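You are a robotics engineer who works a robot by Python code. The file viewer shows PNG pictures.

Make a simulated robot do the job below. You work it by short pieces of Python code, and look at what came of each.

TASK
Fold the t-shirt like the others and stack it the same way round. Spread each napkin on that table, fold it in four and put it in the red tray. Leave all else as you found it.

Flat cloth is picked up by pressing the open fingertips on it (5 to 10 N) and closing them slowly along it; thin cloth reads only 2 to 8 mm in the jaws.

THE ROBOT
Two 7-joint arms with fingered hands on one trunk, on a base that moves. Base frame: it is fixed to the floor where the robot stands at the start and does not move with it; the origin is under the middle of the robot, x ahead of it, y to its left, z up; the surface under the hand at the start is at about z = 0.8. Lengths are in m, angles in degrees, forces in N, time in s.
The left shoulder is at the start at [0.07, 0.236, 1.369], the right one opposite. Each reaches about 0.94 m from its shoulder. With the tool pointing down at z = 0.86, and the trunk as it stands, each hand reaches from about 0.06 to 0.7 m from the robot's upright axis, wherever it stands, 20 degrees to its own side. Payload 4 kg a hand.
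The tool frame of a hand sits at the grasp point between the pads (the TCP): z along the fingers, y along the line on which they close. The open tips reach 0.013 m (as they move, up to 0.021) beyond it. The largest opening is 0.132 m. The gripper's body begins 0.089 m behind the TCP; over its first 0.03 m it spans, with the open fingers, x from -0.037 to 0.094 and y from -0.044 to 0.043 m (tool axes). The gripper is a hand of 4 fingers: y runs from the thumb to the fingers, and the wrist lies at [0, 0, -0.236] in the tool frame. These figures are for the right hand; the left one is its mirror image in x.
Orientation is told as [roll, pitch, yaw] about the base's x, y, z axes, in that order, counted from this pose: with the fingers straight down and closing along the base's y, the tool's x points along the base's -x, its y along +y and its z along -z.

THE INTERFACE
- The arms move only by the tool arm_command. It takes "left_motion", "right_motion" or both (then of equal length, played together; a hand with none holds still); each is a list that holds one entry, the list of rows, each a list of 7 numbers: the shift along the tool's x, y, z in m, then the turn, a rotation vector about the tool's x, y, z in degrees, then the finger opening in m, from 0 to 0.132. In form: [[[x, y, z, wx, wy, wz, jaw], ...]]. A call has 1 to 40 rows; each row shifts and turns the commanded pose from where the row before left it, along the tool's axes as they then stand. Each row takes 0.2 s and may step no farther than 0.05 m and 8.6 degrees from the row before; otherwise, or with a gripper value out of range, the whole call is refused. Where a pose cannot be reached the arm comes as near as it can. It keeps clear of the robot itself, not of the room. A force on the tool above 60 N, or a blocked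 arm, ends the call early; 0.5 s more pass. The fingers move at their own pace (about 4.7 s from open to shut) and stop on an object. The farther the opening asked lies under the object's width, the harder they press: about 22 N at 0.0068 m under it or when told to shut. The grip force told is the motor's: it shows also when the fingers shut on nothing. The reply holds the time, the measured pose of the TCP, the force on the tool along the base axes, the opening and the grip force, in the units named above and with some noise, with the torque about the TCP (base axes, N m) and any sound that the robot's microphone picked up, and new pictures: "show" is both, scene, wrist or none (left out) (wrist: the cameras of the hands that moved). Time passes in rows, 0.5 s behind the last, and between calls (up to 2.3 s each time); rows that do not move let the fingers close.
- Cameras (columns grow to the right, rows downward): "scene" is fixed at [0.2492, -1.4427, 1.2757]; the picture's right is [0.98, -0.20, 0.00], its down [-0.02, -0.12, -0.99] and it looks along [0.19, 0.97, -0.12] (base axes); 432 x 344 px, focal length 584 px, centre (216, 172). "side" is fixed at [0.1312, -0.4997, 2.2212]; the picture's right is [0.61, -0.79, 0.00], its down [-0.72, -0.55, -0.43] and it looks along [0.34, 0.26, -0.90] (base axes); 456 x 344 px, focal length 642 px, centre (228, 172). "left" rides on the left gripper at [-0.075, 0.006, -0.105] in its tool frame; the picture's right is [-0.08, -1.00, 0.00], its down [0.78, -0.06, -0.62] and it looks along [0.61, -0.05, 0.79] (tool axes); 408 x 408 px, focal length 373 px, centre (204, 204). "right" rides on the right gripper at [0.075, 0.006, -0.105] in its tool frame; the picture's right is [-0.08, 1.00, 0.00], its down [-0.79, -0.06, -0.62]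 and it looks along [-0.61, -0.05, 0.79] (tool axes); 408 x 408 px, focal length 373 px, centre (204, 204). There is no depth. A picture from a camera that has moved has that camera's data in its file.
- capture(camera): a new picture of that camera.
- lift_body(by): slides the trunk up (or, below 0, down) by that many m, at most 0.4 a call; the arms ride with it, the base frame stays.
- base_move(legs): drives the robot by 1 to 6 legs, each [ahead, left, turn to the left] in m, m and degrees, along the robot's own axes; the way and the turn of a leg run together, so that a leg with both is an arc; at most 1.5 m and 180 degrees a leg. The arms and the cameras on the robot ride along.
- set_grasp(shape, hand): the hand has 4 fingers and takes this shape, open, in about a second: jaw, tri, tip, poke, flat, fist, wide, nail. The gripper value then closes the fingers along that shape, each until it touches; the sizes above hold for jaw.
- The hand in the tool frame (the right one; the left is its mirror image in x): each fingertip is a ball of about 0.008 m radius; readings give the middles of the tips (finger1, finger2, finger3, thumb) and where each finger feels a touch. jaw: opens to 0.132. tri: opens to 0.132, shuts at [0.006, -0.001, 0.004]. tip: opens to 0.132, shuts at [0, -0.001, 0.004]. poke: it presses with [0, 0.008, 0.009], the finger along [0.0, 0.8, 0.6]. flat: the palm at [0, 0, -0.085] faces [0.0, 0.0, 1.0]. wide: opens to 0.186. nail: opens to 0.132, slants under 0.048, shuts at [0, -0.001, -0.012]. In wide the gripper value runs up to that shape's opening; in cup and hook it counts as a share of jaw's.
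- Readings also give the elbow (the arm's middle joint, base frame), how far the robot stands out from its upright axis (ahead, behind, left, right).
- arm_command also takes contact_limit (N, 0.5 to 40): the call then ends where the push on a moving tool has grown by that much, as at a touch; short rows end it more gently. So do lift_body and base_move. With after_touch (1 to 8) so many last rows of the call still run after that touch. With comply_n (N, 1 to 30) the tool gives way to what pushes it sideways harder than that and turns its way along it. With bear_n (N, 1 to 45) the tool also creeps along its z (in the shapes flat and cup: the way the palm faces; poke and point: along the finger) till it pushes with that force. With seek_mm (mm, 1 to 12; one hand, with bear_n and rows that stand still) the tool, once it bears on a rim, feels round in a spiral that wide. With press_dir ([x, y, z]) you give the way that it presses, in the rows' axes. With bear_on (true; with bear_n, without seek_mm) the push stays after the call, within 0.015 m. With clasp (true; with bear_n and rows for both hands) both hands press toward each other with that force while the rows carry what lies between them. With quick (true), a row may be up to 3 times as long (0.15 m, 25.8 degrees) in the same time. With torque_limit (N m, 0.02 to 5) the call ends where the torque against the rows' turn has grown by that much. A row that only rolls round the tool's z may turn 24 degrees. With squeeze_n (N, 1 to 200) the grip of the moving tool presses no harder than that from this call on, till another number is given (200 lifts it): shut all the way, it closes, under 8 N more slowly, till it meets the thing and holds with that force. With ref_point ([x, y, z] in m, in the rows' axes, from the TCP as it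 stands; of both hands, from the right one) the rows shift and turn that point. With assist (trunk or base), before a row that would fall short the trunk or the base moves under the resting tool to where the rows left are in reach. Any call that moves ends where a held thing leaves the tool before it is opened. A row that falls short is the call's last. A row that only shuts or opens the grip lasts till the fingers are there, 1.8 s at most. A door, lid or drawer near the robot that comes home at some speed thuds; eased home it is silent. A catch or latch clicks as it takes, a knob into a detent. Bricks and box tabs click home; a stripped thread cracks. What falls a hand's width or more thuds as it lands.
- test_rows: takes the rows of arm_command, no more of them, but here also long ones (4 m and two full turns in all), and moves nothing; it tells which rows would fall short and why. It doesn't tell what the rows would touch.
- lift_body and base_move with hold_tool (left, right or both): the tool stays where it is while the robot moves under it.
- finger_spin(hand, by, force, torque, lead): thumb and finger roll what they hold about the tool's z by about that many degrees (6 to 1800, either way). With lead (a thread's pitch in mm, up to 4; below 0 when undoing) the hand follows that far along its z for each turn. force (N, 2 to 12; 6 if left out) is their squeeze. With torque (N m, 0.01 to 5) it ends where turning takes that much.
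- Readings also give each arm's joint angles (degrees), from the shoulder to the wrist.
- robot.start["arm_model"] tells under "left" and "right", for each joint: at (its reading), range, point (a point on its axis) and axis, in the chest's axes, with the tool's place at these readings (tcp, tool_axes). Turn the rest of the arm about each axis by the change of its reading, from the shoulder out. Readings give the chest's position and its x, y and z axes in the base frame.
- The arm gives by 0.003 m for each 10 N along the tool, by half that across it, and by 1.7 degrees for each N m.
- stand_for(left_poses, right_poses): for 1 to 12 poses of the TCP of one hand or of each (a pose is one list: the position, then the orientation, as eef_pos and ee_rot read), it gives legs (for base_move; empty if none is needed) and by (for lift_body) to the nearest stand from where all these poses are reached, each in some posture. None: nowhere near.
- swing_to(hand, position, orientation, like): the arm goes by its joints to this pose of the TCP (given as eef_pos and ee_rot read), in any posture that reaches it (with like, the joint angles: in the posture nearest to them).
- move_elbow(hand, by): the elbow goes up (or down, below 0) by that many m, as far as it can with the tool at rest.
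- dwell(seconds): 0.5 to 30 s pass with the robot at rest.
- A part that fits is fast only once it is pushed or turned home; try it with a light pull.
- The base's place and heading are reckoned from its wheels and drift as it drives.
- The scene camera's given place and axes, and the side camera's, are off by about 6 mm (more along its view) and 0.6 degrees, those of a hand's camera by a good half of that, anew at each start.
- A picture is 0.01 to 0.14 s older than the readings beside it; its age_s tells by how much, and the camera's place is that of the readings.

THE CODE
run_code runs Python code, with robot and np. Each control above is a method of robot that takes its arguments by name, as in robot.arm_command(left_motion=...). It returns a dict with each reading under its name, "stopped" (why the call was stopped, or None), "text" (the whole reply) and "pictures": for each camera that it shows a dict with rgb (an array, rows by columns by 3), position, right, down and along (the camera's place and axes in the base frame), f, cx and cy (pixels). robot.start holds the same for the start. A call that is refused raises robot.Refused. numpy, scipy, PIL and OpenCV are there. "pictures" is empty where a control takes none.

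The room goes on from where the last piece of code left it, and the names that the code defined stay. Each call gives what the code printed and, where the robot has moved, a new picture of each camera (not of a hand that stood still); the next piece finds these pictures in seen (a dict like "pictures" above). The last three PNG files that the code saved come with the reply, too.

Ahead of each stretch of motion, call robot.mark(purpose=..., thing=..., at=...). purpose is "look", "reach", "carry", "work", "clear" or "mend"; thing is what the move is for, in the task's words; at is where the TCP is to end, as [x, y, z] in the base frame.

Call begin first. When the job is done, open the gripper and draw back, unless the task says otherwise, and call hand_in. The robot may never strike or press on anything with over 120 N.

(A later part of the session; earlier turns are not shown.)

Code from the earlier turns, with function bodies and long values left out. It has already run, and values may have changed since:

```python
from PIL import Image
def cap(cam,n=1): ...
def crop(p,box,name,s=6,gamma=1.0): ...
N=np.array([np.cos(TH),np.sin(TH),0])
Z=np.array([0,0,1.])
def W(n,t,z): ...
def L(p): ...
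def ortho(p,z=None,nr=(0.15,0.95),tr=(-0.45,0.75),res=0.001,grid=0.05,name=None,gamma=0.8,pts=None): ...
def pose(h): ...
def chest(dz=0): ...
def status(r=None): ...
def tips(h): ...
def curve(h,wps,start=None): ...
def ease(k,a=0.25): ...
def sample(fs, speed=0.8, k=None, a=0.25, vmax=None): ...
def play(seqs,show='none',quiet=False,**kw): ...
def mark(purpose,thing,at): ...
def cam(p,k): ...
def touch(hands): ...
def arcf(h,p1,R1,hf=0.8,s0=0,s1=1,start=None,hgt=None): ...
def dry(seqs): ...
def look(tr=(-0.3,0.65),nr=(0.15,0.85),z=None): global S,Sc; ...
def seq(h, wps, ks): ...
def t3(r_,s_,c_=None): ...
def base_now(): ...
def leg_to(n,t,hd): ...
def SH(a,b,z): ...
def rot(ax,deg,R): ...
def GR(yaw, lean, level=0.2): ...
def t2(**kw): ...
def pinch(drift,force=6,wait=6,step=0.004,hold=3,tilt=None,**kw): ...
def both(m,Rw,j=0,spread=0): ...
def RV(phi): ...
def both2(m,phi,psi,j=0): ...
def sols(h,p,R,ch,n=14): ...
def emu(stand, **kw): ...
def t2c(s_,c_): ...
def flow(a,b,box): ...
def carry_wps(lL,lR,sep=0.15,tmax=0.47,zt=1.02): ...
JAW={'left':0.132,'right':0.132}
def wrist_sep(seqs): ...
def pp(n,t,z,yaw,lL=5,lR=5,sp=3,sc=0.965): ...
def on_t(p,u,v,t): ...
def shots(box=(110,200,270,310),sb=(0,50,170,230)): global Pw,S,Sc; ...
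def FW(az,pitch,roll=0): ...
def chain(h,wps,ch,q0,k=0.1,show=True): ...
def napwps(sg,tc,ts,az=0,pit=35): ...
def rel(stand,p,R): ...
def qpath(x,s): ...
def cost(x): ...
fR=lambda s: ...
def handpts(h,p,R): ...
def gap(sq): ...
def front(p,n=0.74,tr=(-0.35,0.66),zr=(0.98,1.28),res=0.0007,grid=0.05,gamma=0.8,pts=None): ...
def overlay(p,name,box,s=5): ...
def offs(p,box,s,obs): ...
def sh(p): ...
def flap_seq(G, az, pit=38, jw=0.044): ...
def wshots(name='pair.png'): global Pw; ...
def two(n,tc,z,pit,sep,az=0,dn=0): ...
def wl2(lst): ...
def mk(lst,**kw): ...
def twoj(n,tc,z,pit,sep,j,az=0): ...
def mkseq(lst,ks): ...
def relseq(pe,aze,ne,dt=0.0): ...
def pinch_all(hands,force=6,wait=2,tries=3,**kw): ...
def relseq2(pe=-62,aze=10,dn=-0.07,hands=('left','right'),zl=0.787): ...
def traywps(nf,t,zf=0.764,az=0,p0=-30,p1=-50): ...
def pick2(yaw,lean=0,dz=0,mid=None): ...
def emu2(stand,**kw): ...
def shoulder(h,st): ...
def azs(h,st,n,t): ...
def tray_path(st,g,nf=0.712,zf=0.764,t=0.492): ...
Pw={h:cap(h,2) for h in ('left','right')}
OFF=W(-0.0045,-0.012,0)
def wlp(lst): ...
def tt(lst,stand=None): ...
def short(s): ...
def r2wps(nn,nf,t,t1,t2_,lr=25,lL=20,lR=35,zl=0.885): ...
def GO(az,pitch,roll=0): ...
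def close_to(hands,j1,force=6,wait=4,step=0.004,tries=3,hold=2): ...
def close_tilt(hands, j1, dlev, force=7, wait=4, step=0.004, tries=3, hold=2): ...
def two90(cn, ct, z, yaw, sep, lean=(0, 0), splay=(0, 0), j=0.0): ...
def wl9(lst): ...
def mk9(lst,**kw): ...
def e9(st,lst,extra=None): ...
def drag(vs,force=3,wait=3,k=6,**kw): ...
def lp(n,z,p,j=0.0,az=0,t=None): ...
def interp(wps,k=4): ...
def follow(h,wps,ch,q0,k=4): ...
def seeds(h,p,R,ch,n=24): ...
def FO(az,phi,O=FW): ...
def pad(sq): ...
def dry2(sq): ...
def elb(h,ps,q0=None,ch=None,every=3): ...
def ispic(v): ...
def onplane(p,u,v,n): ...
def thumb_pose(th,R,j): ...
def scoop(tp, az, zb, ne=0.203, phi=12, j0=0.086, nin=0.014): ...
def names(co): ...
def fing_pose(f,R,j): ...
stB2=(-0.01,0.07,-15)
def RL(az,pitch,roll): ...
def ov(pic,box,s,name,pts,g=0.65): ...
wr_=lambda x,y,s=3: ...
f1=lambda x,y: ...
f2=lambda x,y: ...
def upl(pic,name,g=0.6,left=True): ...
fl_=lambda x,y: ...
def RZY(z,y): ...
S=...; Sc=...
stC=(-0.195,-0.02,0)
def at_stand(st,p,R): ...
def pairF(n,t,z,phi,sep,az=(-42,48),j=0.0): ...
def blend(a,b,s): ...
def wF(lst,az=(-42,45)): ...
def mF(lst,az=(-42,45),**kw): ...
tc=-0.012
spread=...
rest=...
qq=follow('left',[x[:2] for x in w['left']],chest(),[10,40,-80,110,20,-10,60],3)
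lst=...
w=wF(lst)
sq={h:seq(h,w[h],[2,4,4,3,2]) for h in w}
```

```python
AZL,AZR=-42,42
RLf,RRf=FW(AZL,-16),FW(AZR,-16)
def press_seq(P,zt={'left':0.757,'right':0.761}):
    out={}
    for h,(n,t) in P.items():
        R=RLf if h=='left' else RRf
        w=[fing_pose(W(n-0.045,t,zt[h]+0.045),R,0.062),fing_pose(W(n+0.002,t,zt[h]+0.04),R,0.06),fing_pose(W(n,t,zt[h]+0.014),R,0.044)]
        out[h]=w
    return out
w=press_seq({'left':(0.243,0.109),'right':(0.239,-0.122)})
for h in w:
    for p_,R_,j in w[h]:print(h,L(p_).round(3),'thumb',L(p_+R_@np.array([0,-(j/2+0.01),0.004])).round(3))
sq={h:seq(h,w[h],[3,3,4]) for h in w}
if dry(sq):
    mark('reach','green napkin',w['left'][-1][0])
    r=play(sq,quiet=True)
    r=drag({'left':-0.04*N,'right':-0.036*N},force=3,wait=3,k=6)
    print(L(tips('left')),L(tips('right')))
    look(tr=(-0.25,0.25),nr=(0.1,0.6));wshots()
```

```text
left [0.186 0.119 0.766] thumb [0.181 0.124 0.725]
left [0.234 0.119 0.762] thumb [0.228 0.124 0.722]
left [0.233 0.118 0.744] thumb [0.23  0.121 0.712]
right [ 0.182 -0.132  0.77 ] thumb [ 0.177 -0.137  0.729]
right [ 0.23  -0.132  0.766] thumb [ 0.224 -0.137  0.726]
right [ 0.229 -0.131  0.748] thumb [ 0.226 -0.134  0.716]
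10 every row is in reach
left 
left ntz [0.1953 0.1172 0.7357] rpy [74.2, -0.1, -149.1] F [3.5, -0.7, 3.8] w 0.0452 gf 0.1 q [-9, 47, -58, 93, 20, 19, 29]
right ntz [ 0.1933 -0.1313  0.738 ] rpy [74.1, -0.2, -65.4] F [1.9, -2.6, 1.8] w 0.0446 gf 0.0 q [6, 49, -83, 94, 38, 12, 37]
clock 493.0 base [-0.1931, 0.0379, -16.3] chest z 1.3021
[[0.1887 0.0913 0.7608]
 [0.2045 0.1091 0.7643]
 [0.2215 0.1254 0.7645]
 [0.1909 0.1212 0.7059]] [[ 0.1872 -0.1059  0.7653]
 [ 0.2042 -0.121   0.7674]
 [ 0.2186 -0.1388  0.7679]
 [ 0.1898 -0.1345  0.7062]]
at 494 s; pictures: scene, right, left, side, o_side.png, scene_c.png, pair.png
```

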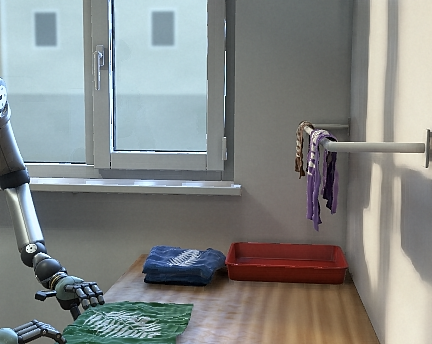

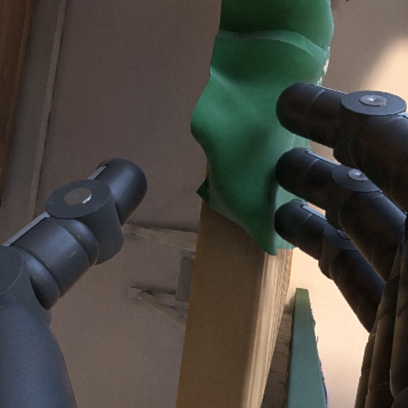

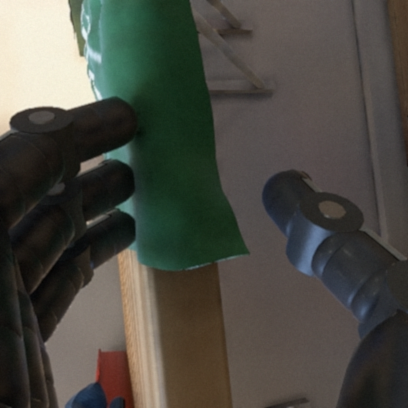

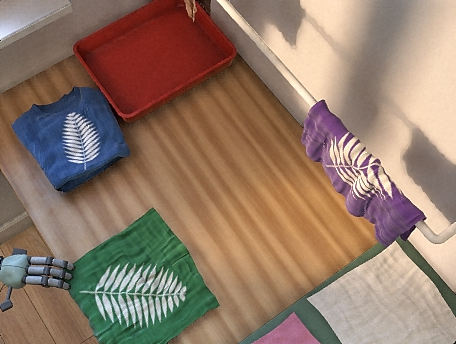

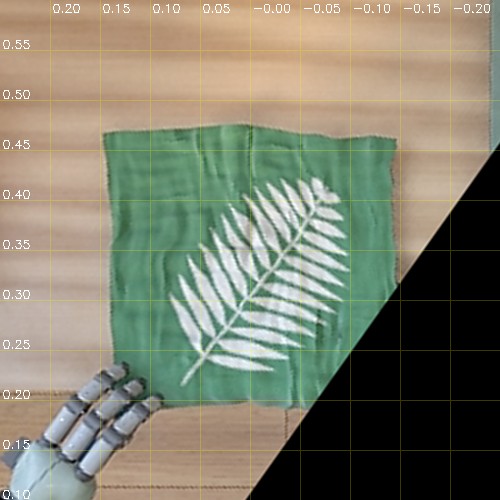

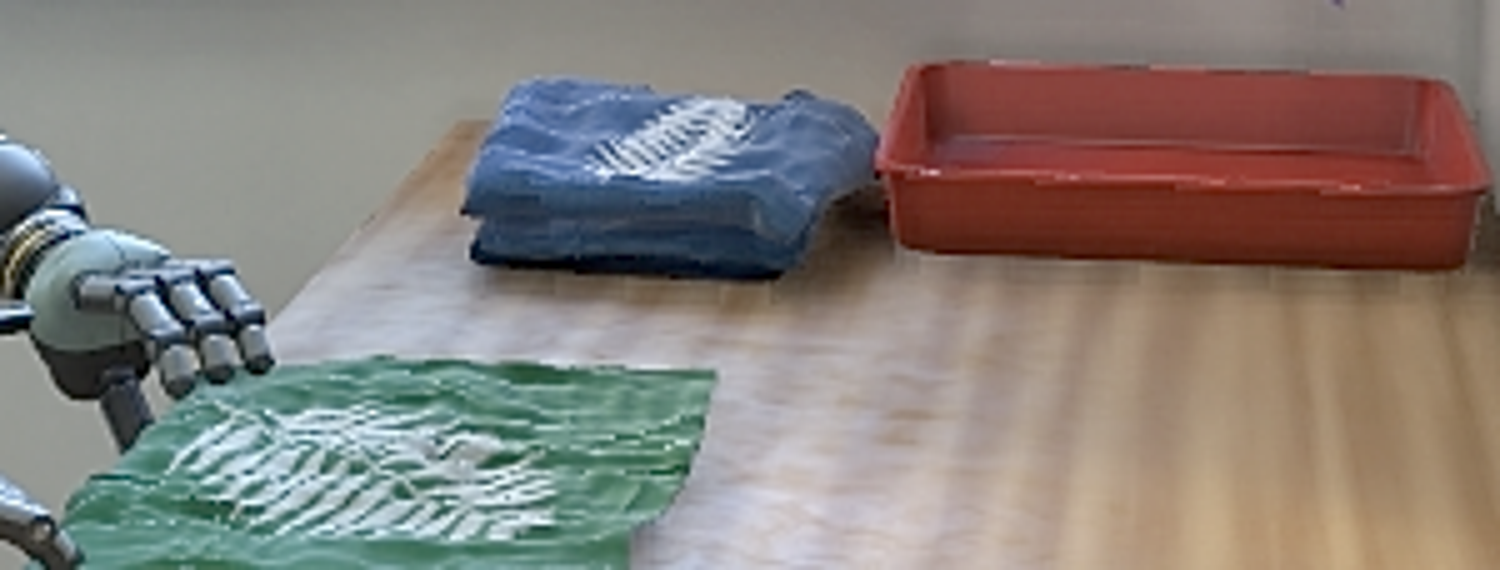

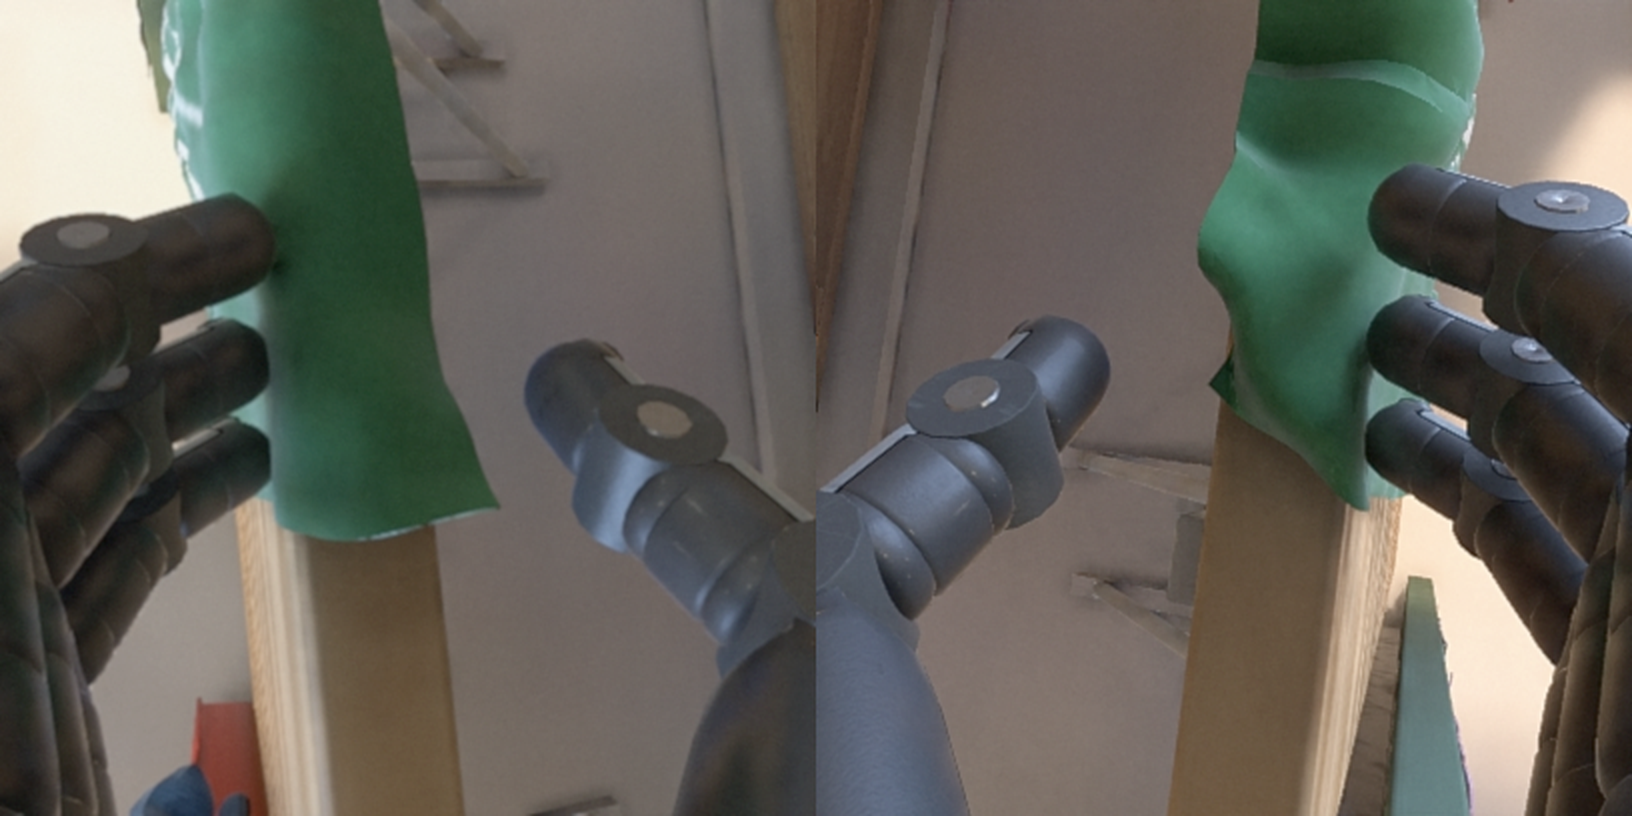

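```python
for h,zt,pts in(('left',0.7555,[((312,560),(440,560)),((330,780),(462,780))]),('right',0.7585,[((1343-816,560),(1203-816,560)),((1325-816,780),(1172-816,780))])):
    p_=Pw[h];print(h,'cam',L(np.array(p_['position'])).round(3))
    for a_,b_ in pts:
        for n in(0.198,0.203,0.208):
            print('  ',n,onplane(p_,a_[0]/2,a_[1]/2,n).round(4),onplane(p_,b_[0]/2,b_[1]/2,n).round(4))
ims=[front(Pw['left'],n=0.195,tr=(0.05,0.17),zr=(0.69,0.79),res=0.0002,grid=0.01,gamma=0.6),front(Pw['right'],n=0.195,tr=(-0.18,-0.06),zr=(0.69,0.79),res=0.0002,grid=0.01,gamma=0.6)]
Image.fromarray(np.hstack(ims)).save('fr.png')
ov(S,(20,230,130,310),12,'ov.png',list(tips('left'))+[W(0.203,t,0.76) for t in(0.16,0.2,0.24)])
```

```text
left cam [0.071 0.128 0.771]
   0.198 [0.198  0.1463 0.7563] [0.198  0.1498 0.7341]
   0.203 [0.203  0.147  0.7557] [0.203  0.1507 0.7327]
   0.208 [0.208  0.1477 0.7552] [0.208  0.1515 0.7312]
   0.198 [0.198  0.1825 0.7576] [0.198  0.1878 0.735 ]
   0.203 [0.203  0.1846 0.7571] [0.203  0.1901 0.7336]
   0.208 [0.208  0.1868 0.7565] [0.208  0.1924 0.7322]
right cam [ 0.07  -0.142  0.772]
   0.198 [ 0.198  -0.1604  0.7616] [ 0.198  -0.1645  0.7373]
   0.203 [ 0.203  -0.1612  0.7612] [ 0.203  -0.1654  0.7359]
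   0.208 [ 0.208  -0.1619  0.7608] [ 0.208  -0.1662  0.7346]
   0.198 [ 0.198  -0.1969  0.763 ] [ 0.198  -0.2032  0.7367]
   0.203 [ 0.203  -0.1991  0.7626] [ 0.203  -0.2056  0.7354]
   0.208 [ 0.208  -0.2012  0.7623] [ 0.208 -0.208  0.734]
at 494 s; pictures: fr.png, ov.png
```

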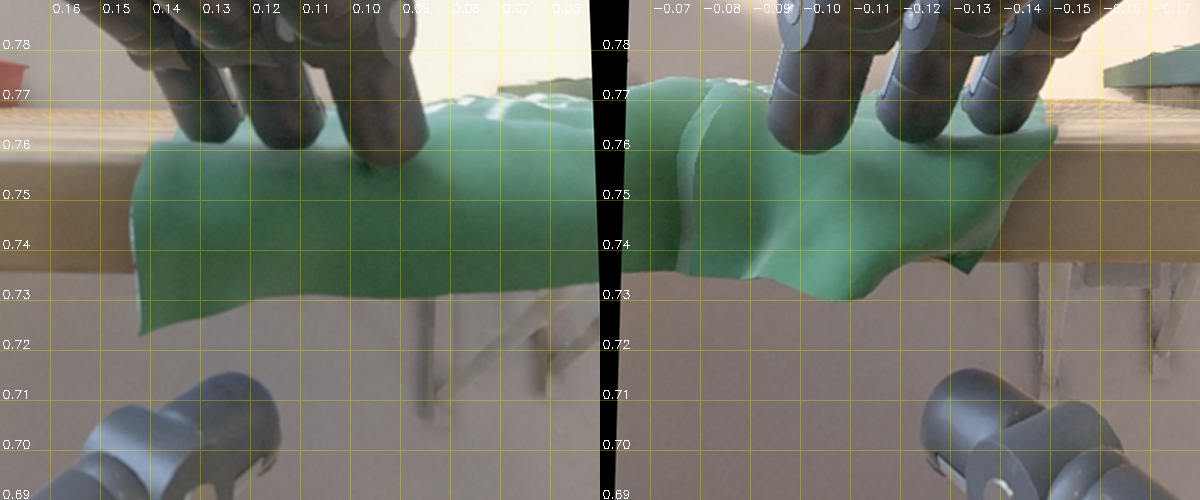

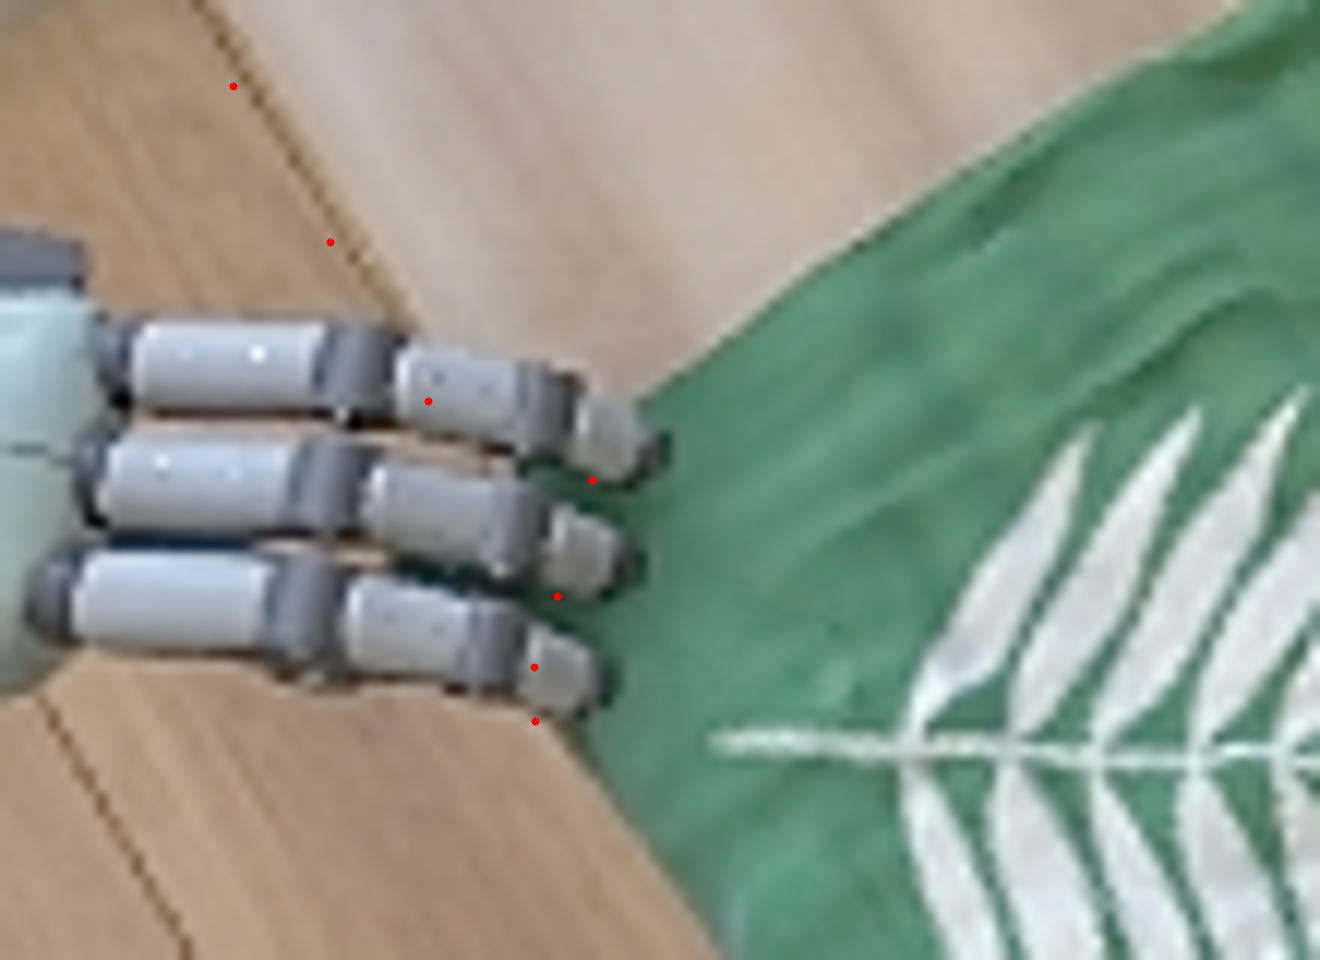

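```python
NE=0.197
def scoop2(h,tp,ne=NE,dz=0.0,j0=0.058):
    R=FO(AZL if h=='left' else AZR,12)
    k=[(ne+0.011,0.703,j0),(ne+0.009,0.718,j0-0.003),(ne-0.007,0.726,j0-0.01),(ne-0.014,0.742,0.035),(ne-0.012,0.755,0.02)]
    return [thumb_pose(W(n,tp,z+dz),R,j) for n,z,j in k]
sq={}
for h,tp,dz in(('left',0.114,-0.002),('right',-0.119,0.001)):
    p_,R_=pose(h)
    w=[(p_-0.012*N+0.001*Z,R_,0.044),(p_-0.010*N+0.006*Z,R_,0.056)]+scoop2(h,tp,dz=dz)
    sq[h]=seq(h,w,[2,2,3,2,2,3,3])
if dry(sq):
    r=play(sq);print(L(tips('left')),L(tips('right')));wshots()
```

```text
17 every row is in reach
left 
left ntz [0.1845 0.1167 0.771 ] rpy [80.7, -8.2, -148.7] F [2.2, -0.3, -2.2] w 0.0234 gf 4.2 q [-13, 48, -54, 96, 22, 25, 36]
right ntz [ 0.187  -0.1214  0.7758] rpy [80.6, 7.9, -65.9] F [1.0, -3.0, -1.1] w 0.0251 gf 2.4 q [2, 50, -80, 97, 40, 17, 43]
clock 497.7 base [-0.1931, 0.0379, -16.3] chest z 1.302
[[0.1774 0.0966 0.7935]
 [0.1924 0.1133 0.7903]
 [0.2073 0.1302 0.7852]
 [0.1819 0.1147 0.7501]] [[ 0.1797 -0.1007  0.7967]
 [ 0.1951 -0.1177  0.7933]
 [ 0.2094 -0.1355  0.7913]
 [ 0.1847 -0.12    0.7553]]
at 498 s; pictures: scene, right, left, side, pair.png
```

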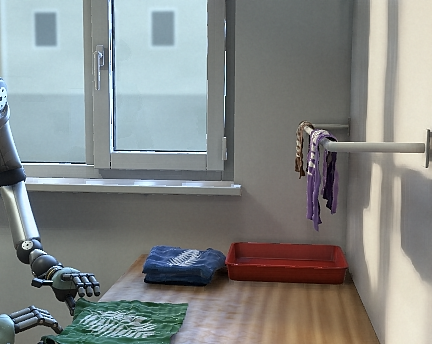

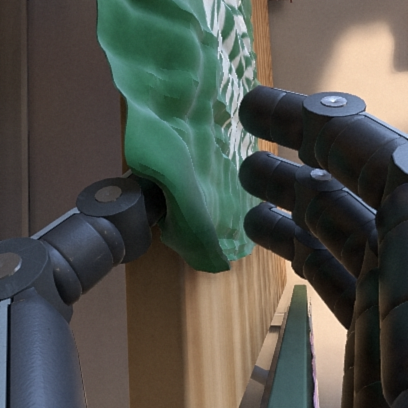

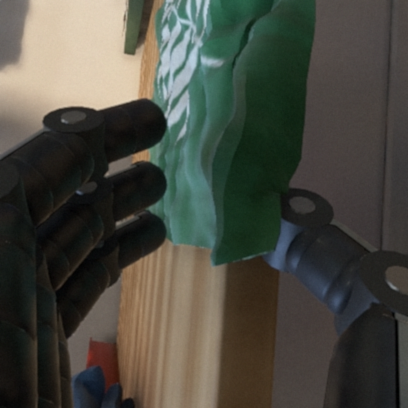

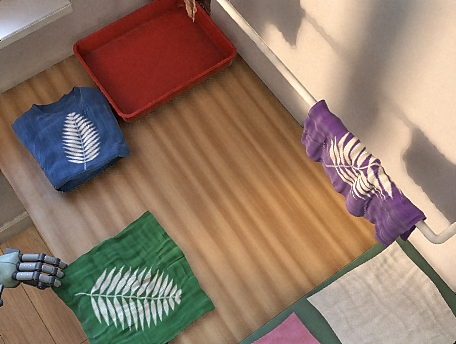

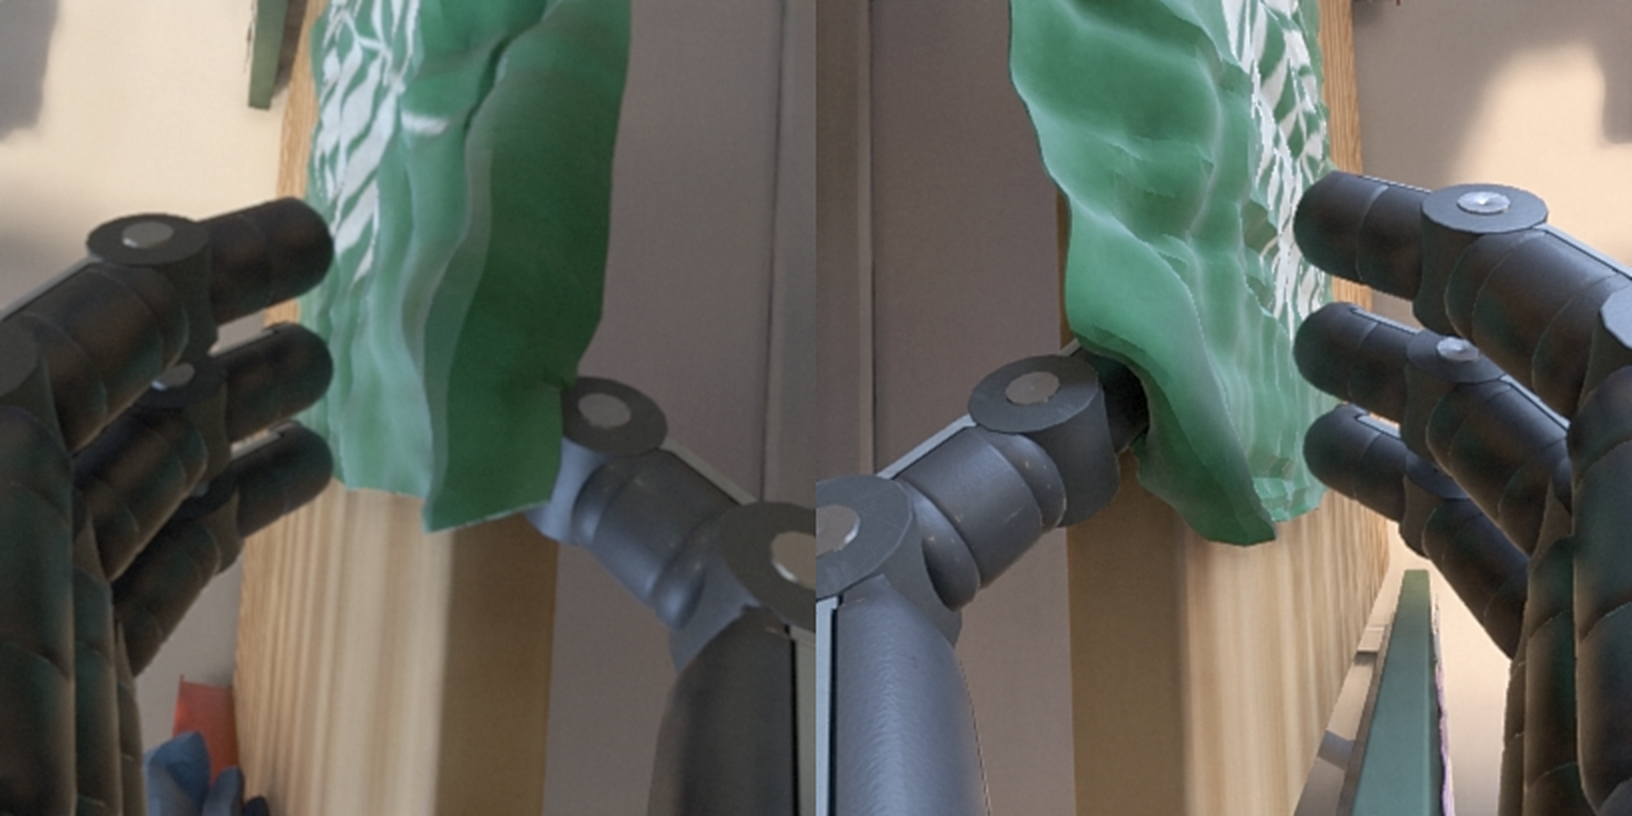

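```python
sq={'left':seq('left',[(W(0.186,0.116,0.768),FO(AZL,12),0.0)]*2,[5,2]),'right':seq('right',[(W(0.188,-0.121,0.772),FO(AZR,12),0.0)]*2,[5,2])}
r=play(sq,squeeze_n=10);wshots();S=cam(cap('side',3),'side')
ortho(S,name='o_side.png',tr=(-0.25,0.25),nr=(0.1,0.6),gamma=0.65);
```

```text
left ntz [0.186  0.116  0.7683] rpy [81.1, -7.9, -148.7] F [2.2, -0.3, -1.6] w 0.0 gf 6.1 q [-13, 48, -54, 95, 22, 26, 36]
right ntz [ 0.1872 -0.1216  0.7723] rpy [81.2, 8.1, -65.8] F [1.2, -3.0, -1.0] w 0.0 gf 9.6 q [2, 49, -80, 95, 41, 18, 43]
clock 499.7 base [-0.1931, 0.0379, -16.3] chest z 1.302
at 500 s; pictures: scene, right, left, side, pair.png, o_side.png
```

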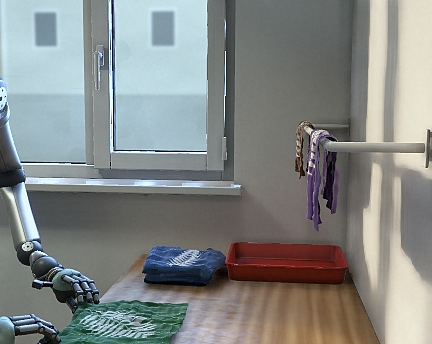

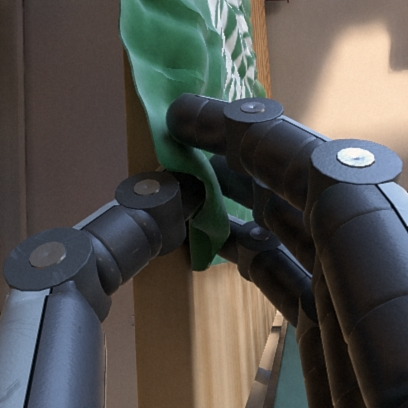

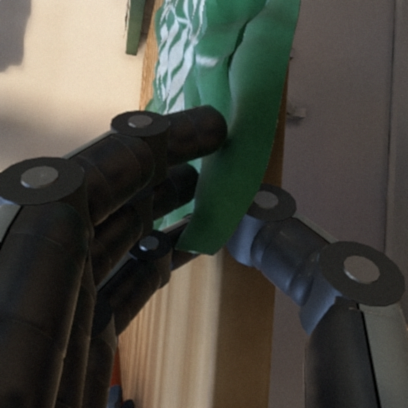

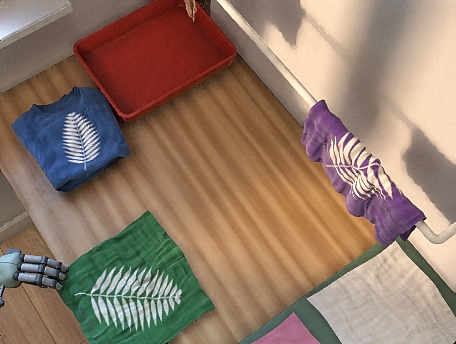

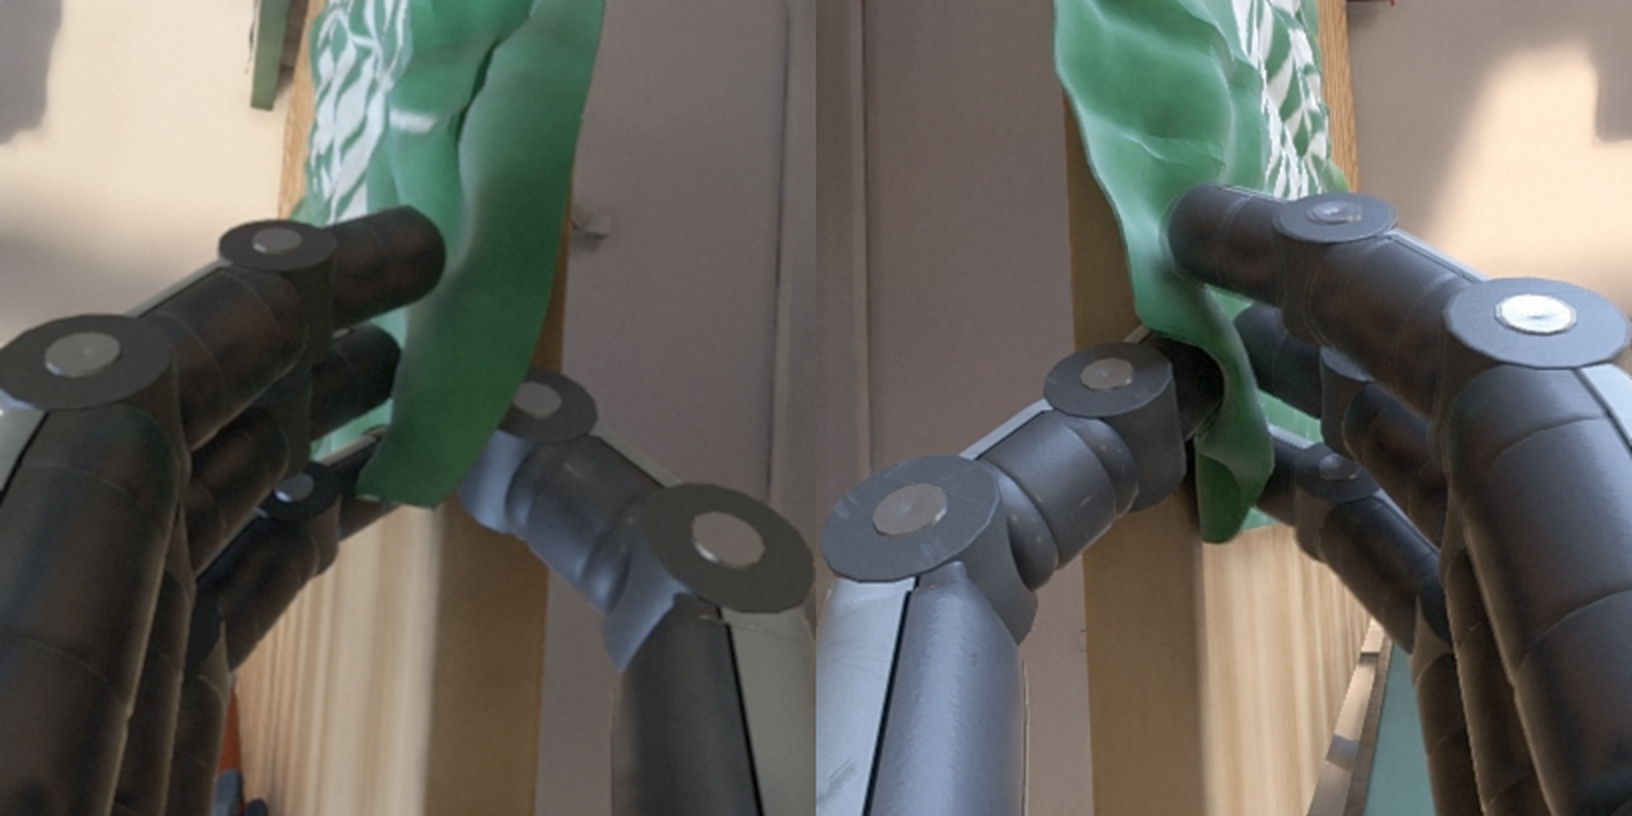

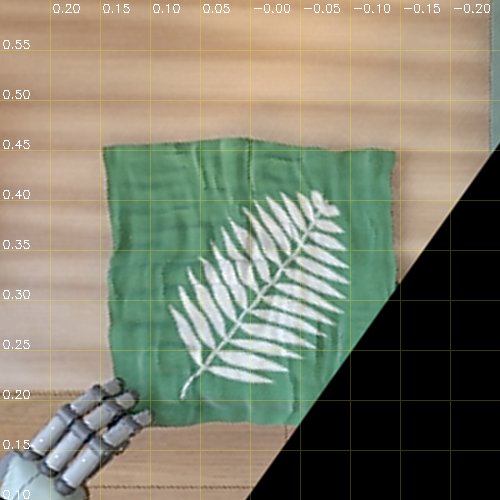

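```python
AZS=(AZL,AZR);tc=-0.003;sp=0.240
lst=[(0.166,tc,0.805,26,sp),(0.127,tc,0.858,50,sp),(0.118,tc,0.879,64,sp),(0.145,tc,0.886,80,sp)]
sq=mF(lst,AZS,speed=0.8,vmax=0.018)
if dry(sq):
    mark('work','green napkin',W(0.28,tc,0.80))
    r=play(sq);print(L(np.array(r['left_elbow'])))
    look(tr=(-0.25,0.25),nr=(0.1,0.6));crop(Sc,(0,230,200,344),'scene_c.png',7,0.7);wshots()
```

```text
14 every row is in reach
left 
left ntz [0.1448 0.1165 0.8858] rpy [13.6, -41.2, -116.2] F [2.0, 1.0, -1.3] w 0.0 gf 10.2 q [12, 70, -43, 131, -45, -7, 119]
right ntz [ 0.1451 -0.1228  0.8853] rpy [13.2, 41.3, -98.5] F [1.2, -0.3, -0.4] w 0.0 gf 9.7 q [32, 70, -69, 132, -36, -11, 124]
clock 503.3 base [-0.1931, 0.0379, -16.3] chest z 1.3026
[-0.0818  0.5347  1.1691]
at 503 s; pictures: scene, right, left, side, o_side.png, scene_c.png, pair.png
```

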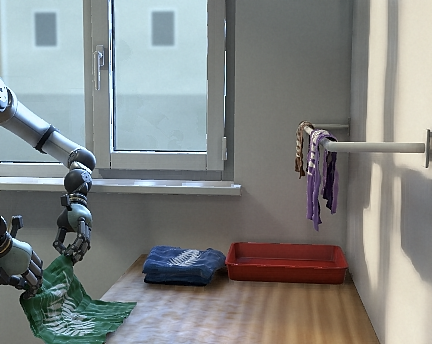

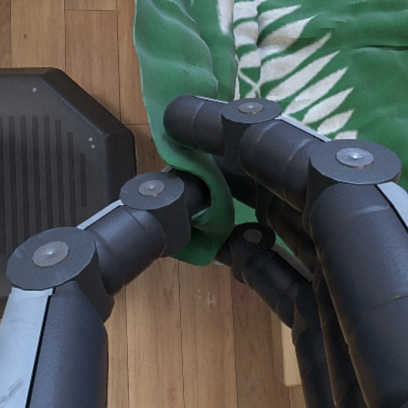

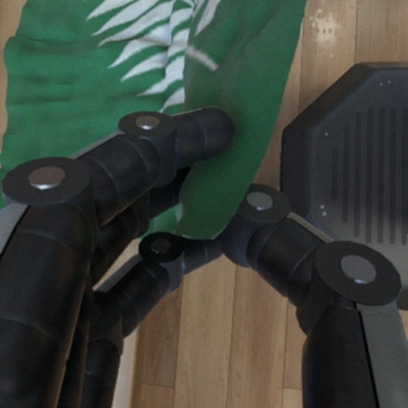

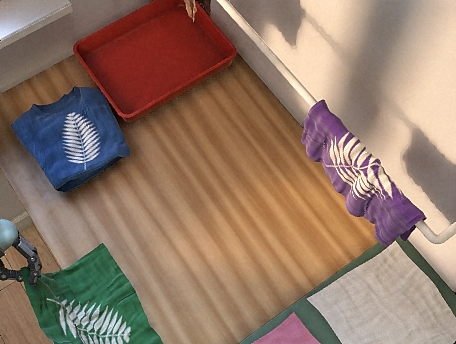

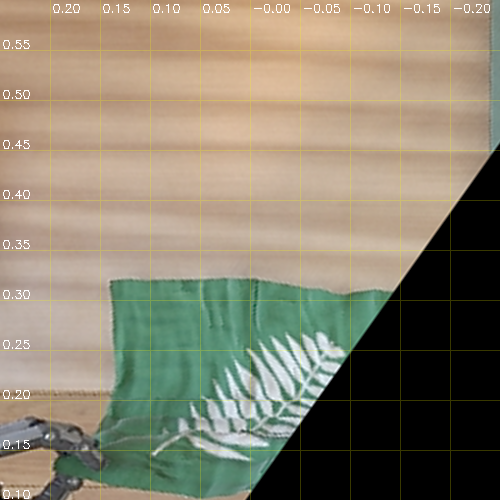

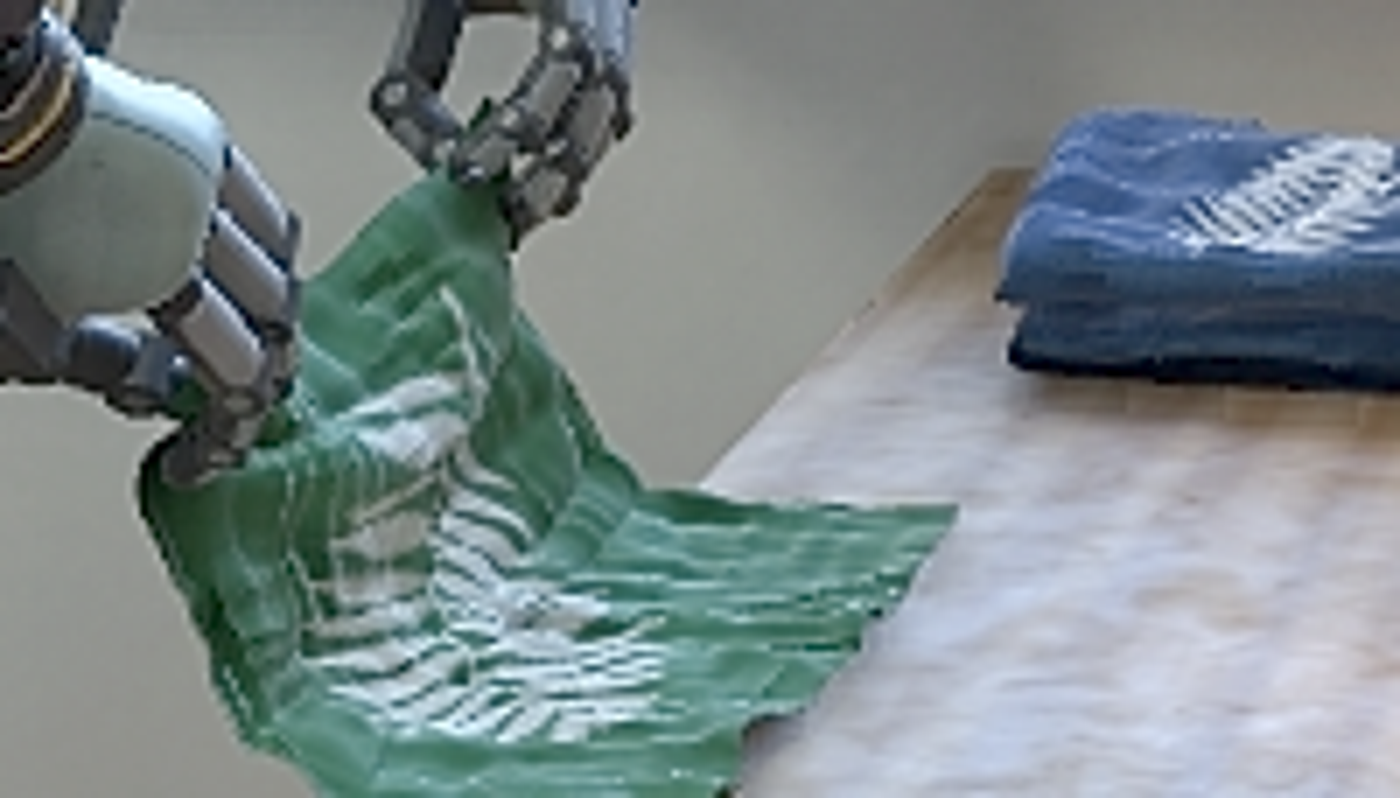

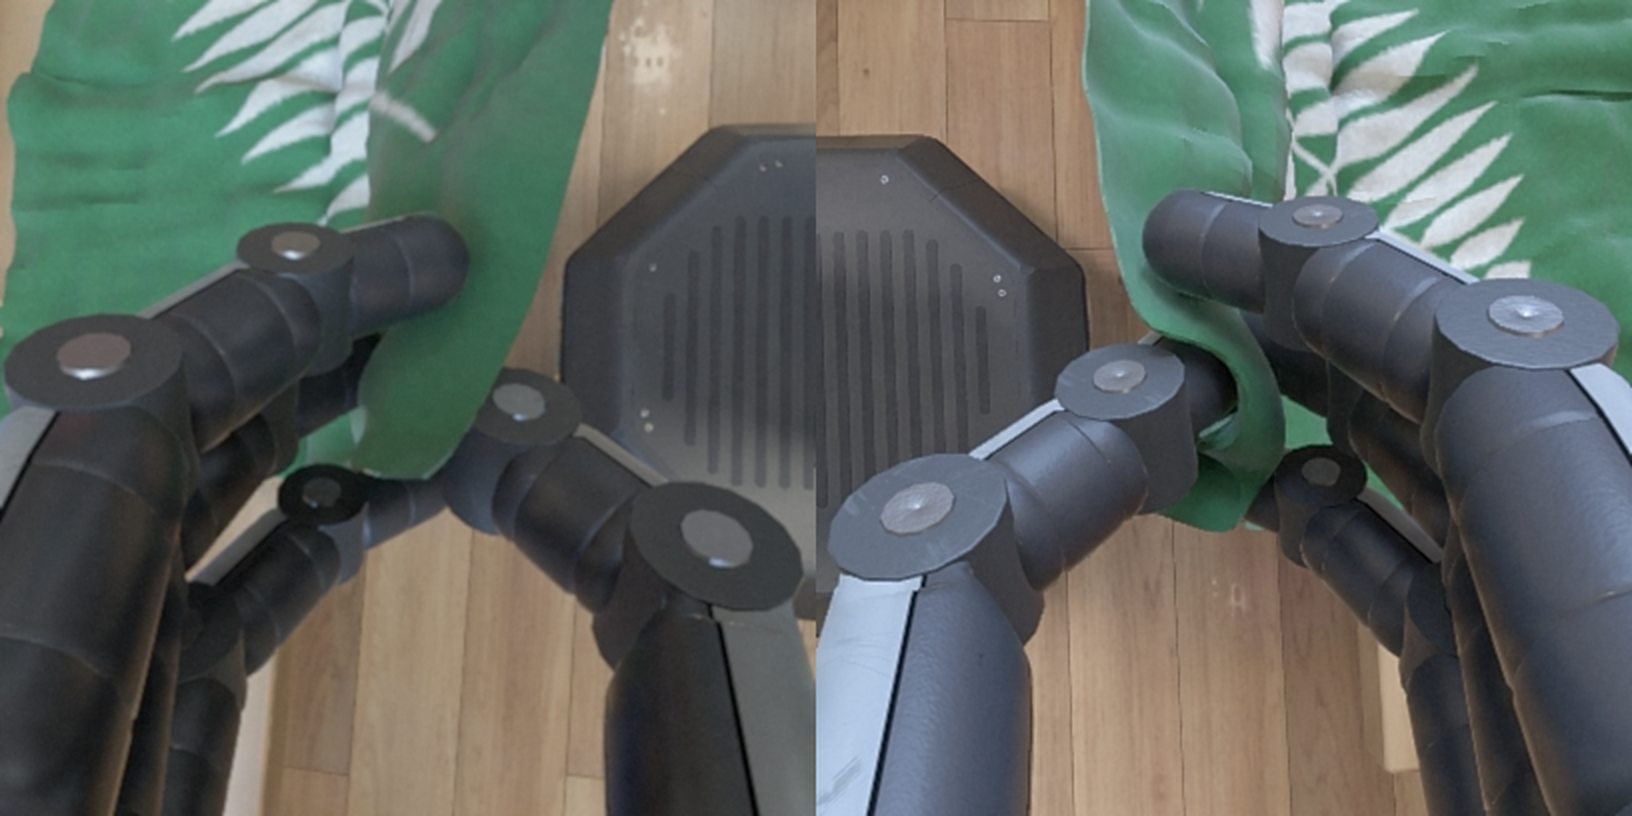

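```python
print(NE,AZL,AZR,AZS,stB2,stC,OFF,JAW)
status()
```

```text
0.197 -42 42 (-42, 42) (-0.01, 0.07, -15) (-0.195, -0.02, 0) [-0.0078 -0.0101  0.    ] {'left': 0.0, 'right': 0.0}
left ntz [0.1448 0.1165 0.8858] rpy [13.6, -41.2, -116.2] F [2.0, 1.0, -1.3] w 0.0 gf 10.2 q [12, 70, -43, 131, -45, -7, 119]
right ntz [ 0.1451 -0.1228  0.8853] rpy [13.2, 41.3, -98.5] F [1.2, -0.3, -0.4] w 0.0 gf 9.7 q [32, 70, -69, 132, -36, -11, 124]
clock 503.3 base [-0.1931, 0.0379, -16.3] chest z 1.3026
at 503 s; pictures: none, as the robot has not moved
```

```python
shots()
```

```text
at 503 s; pictures: scene_c.png, side.png, pair.png
```

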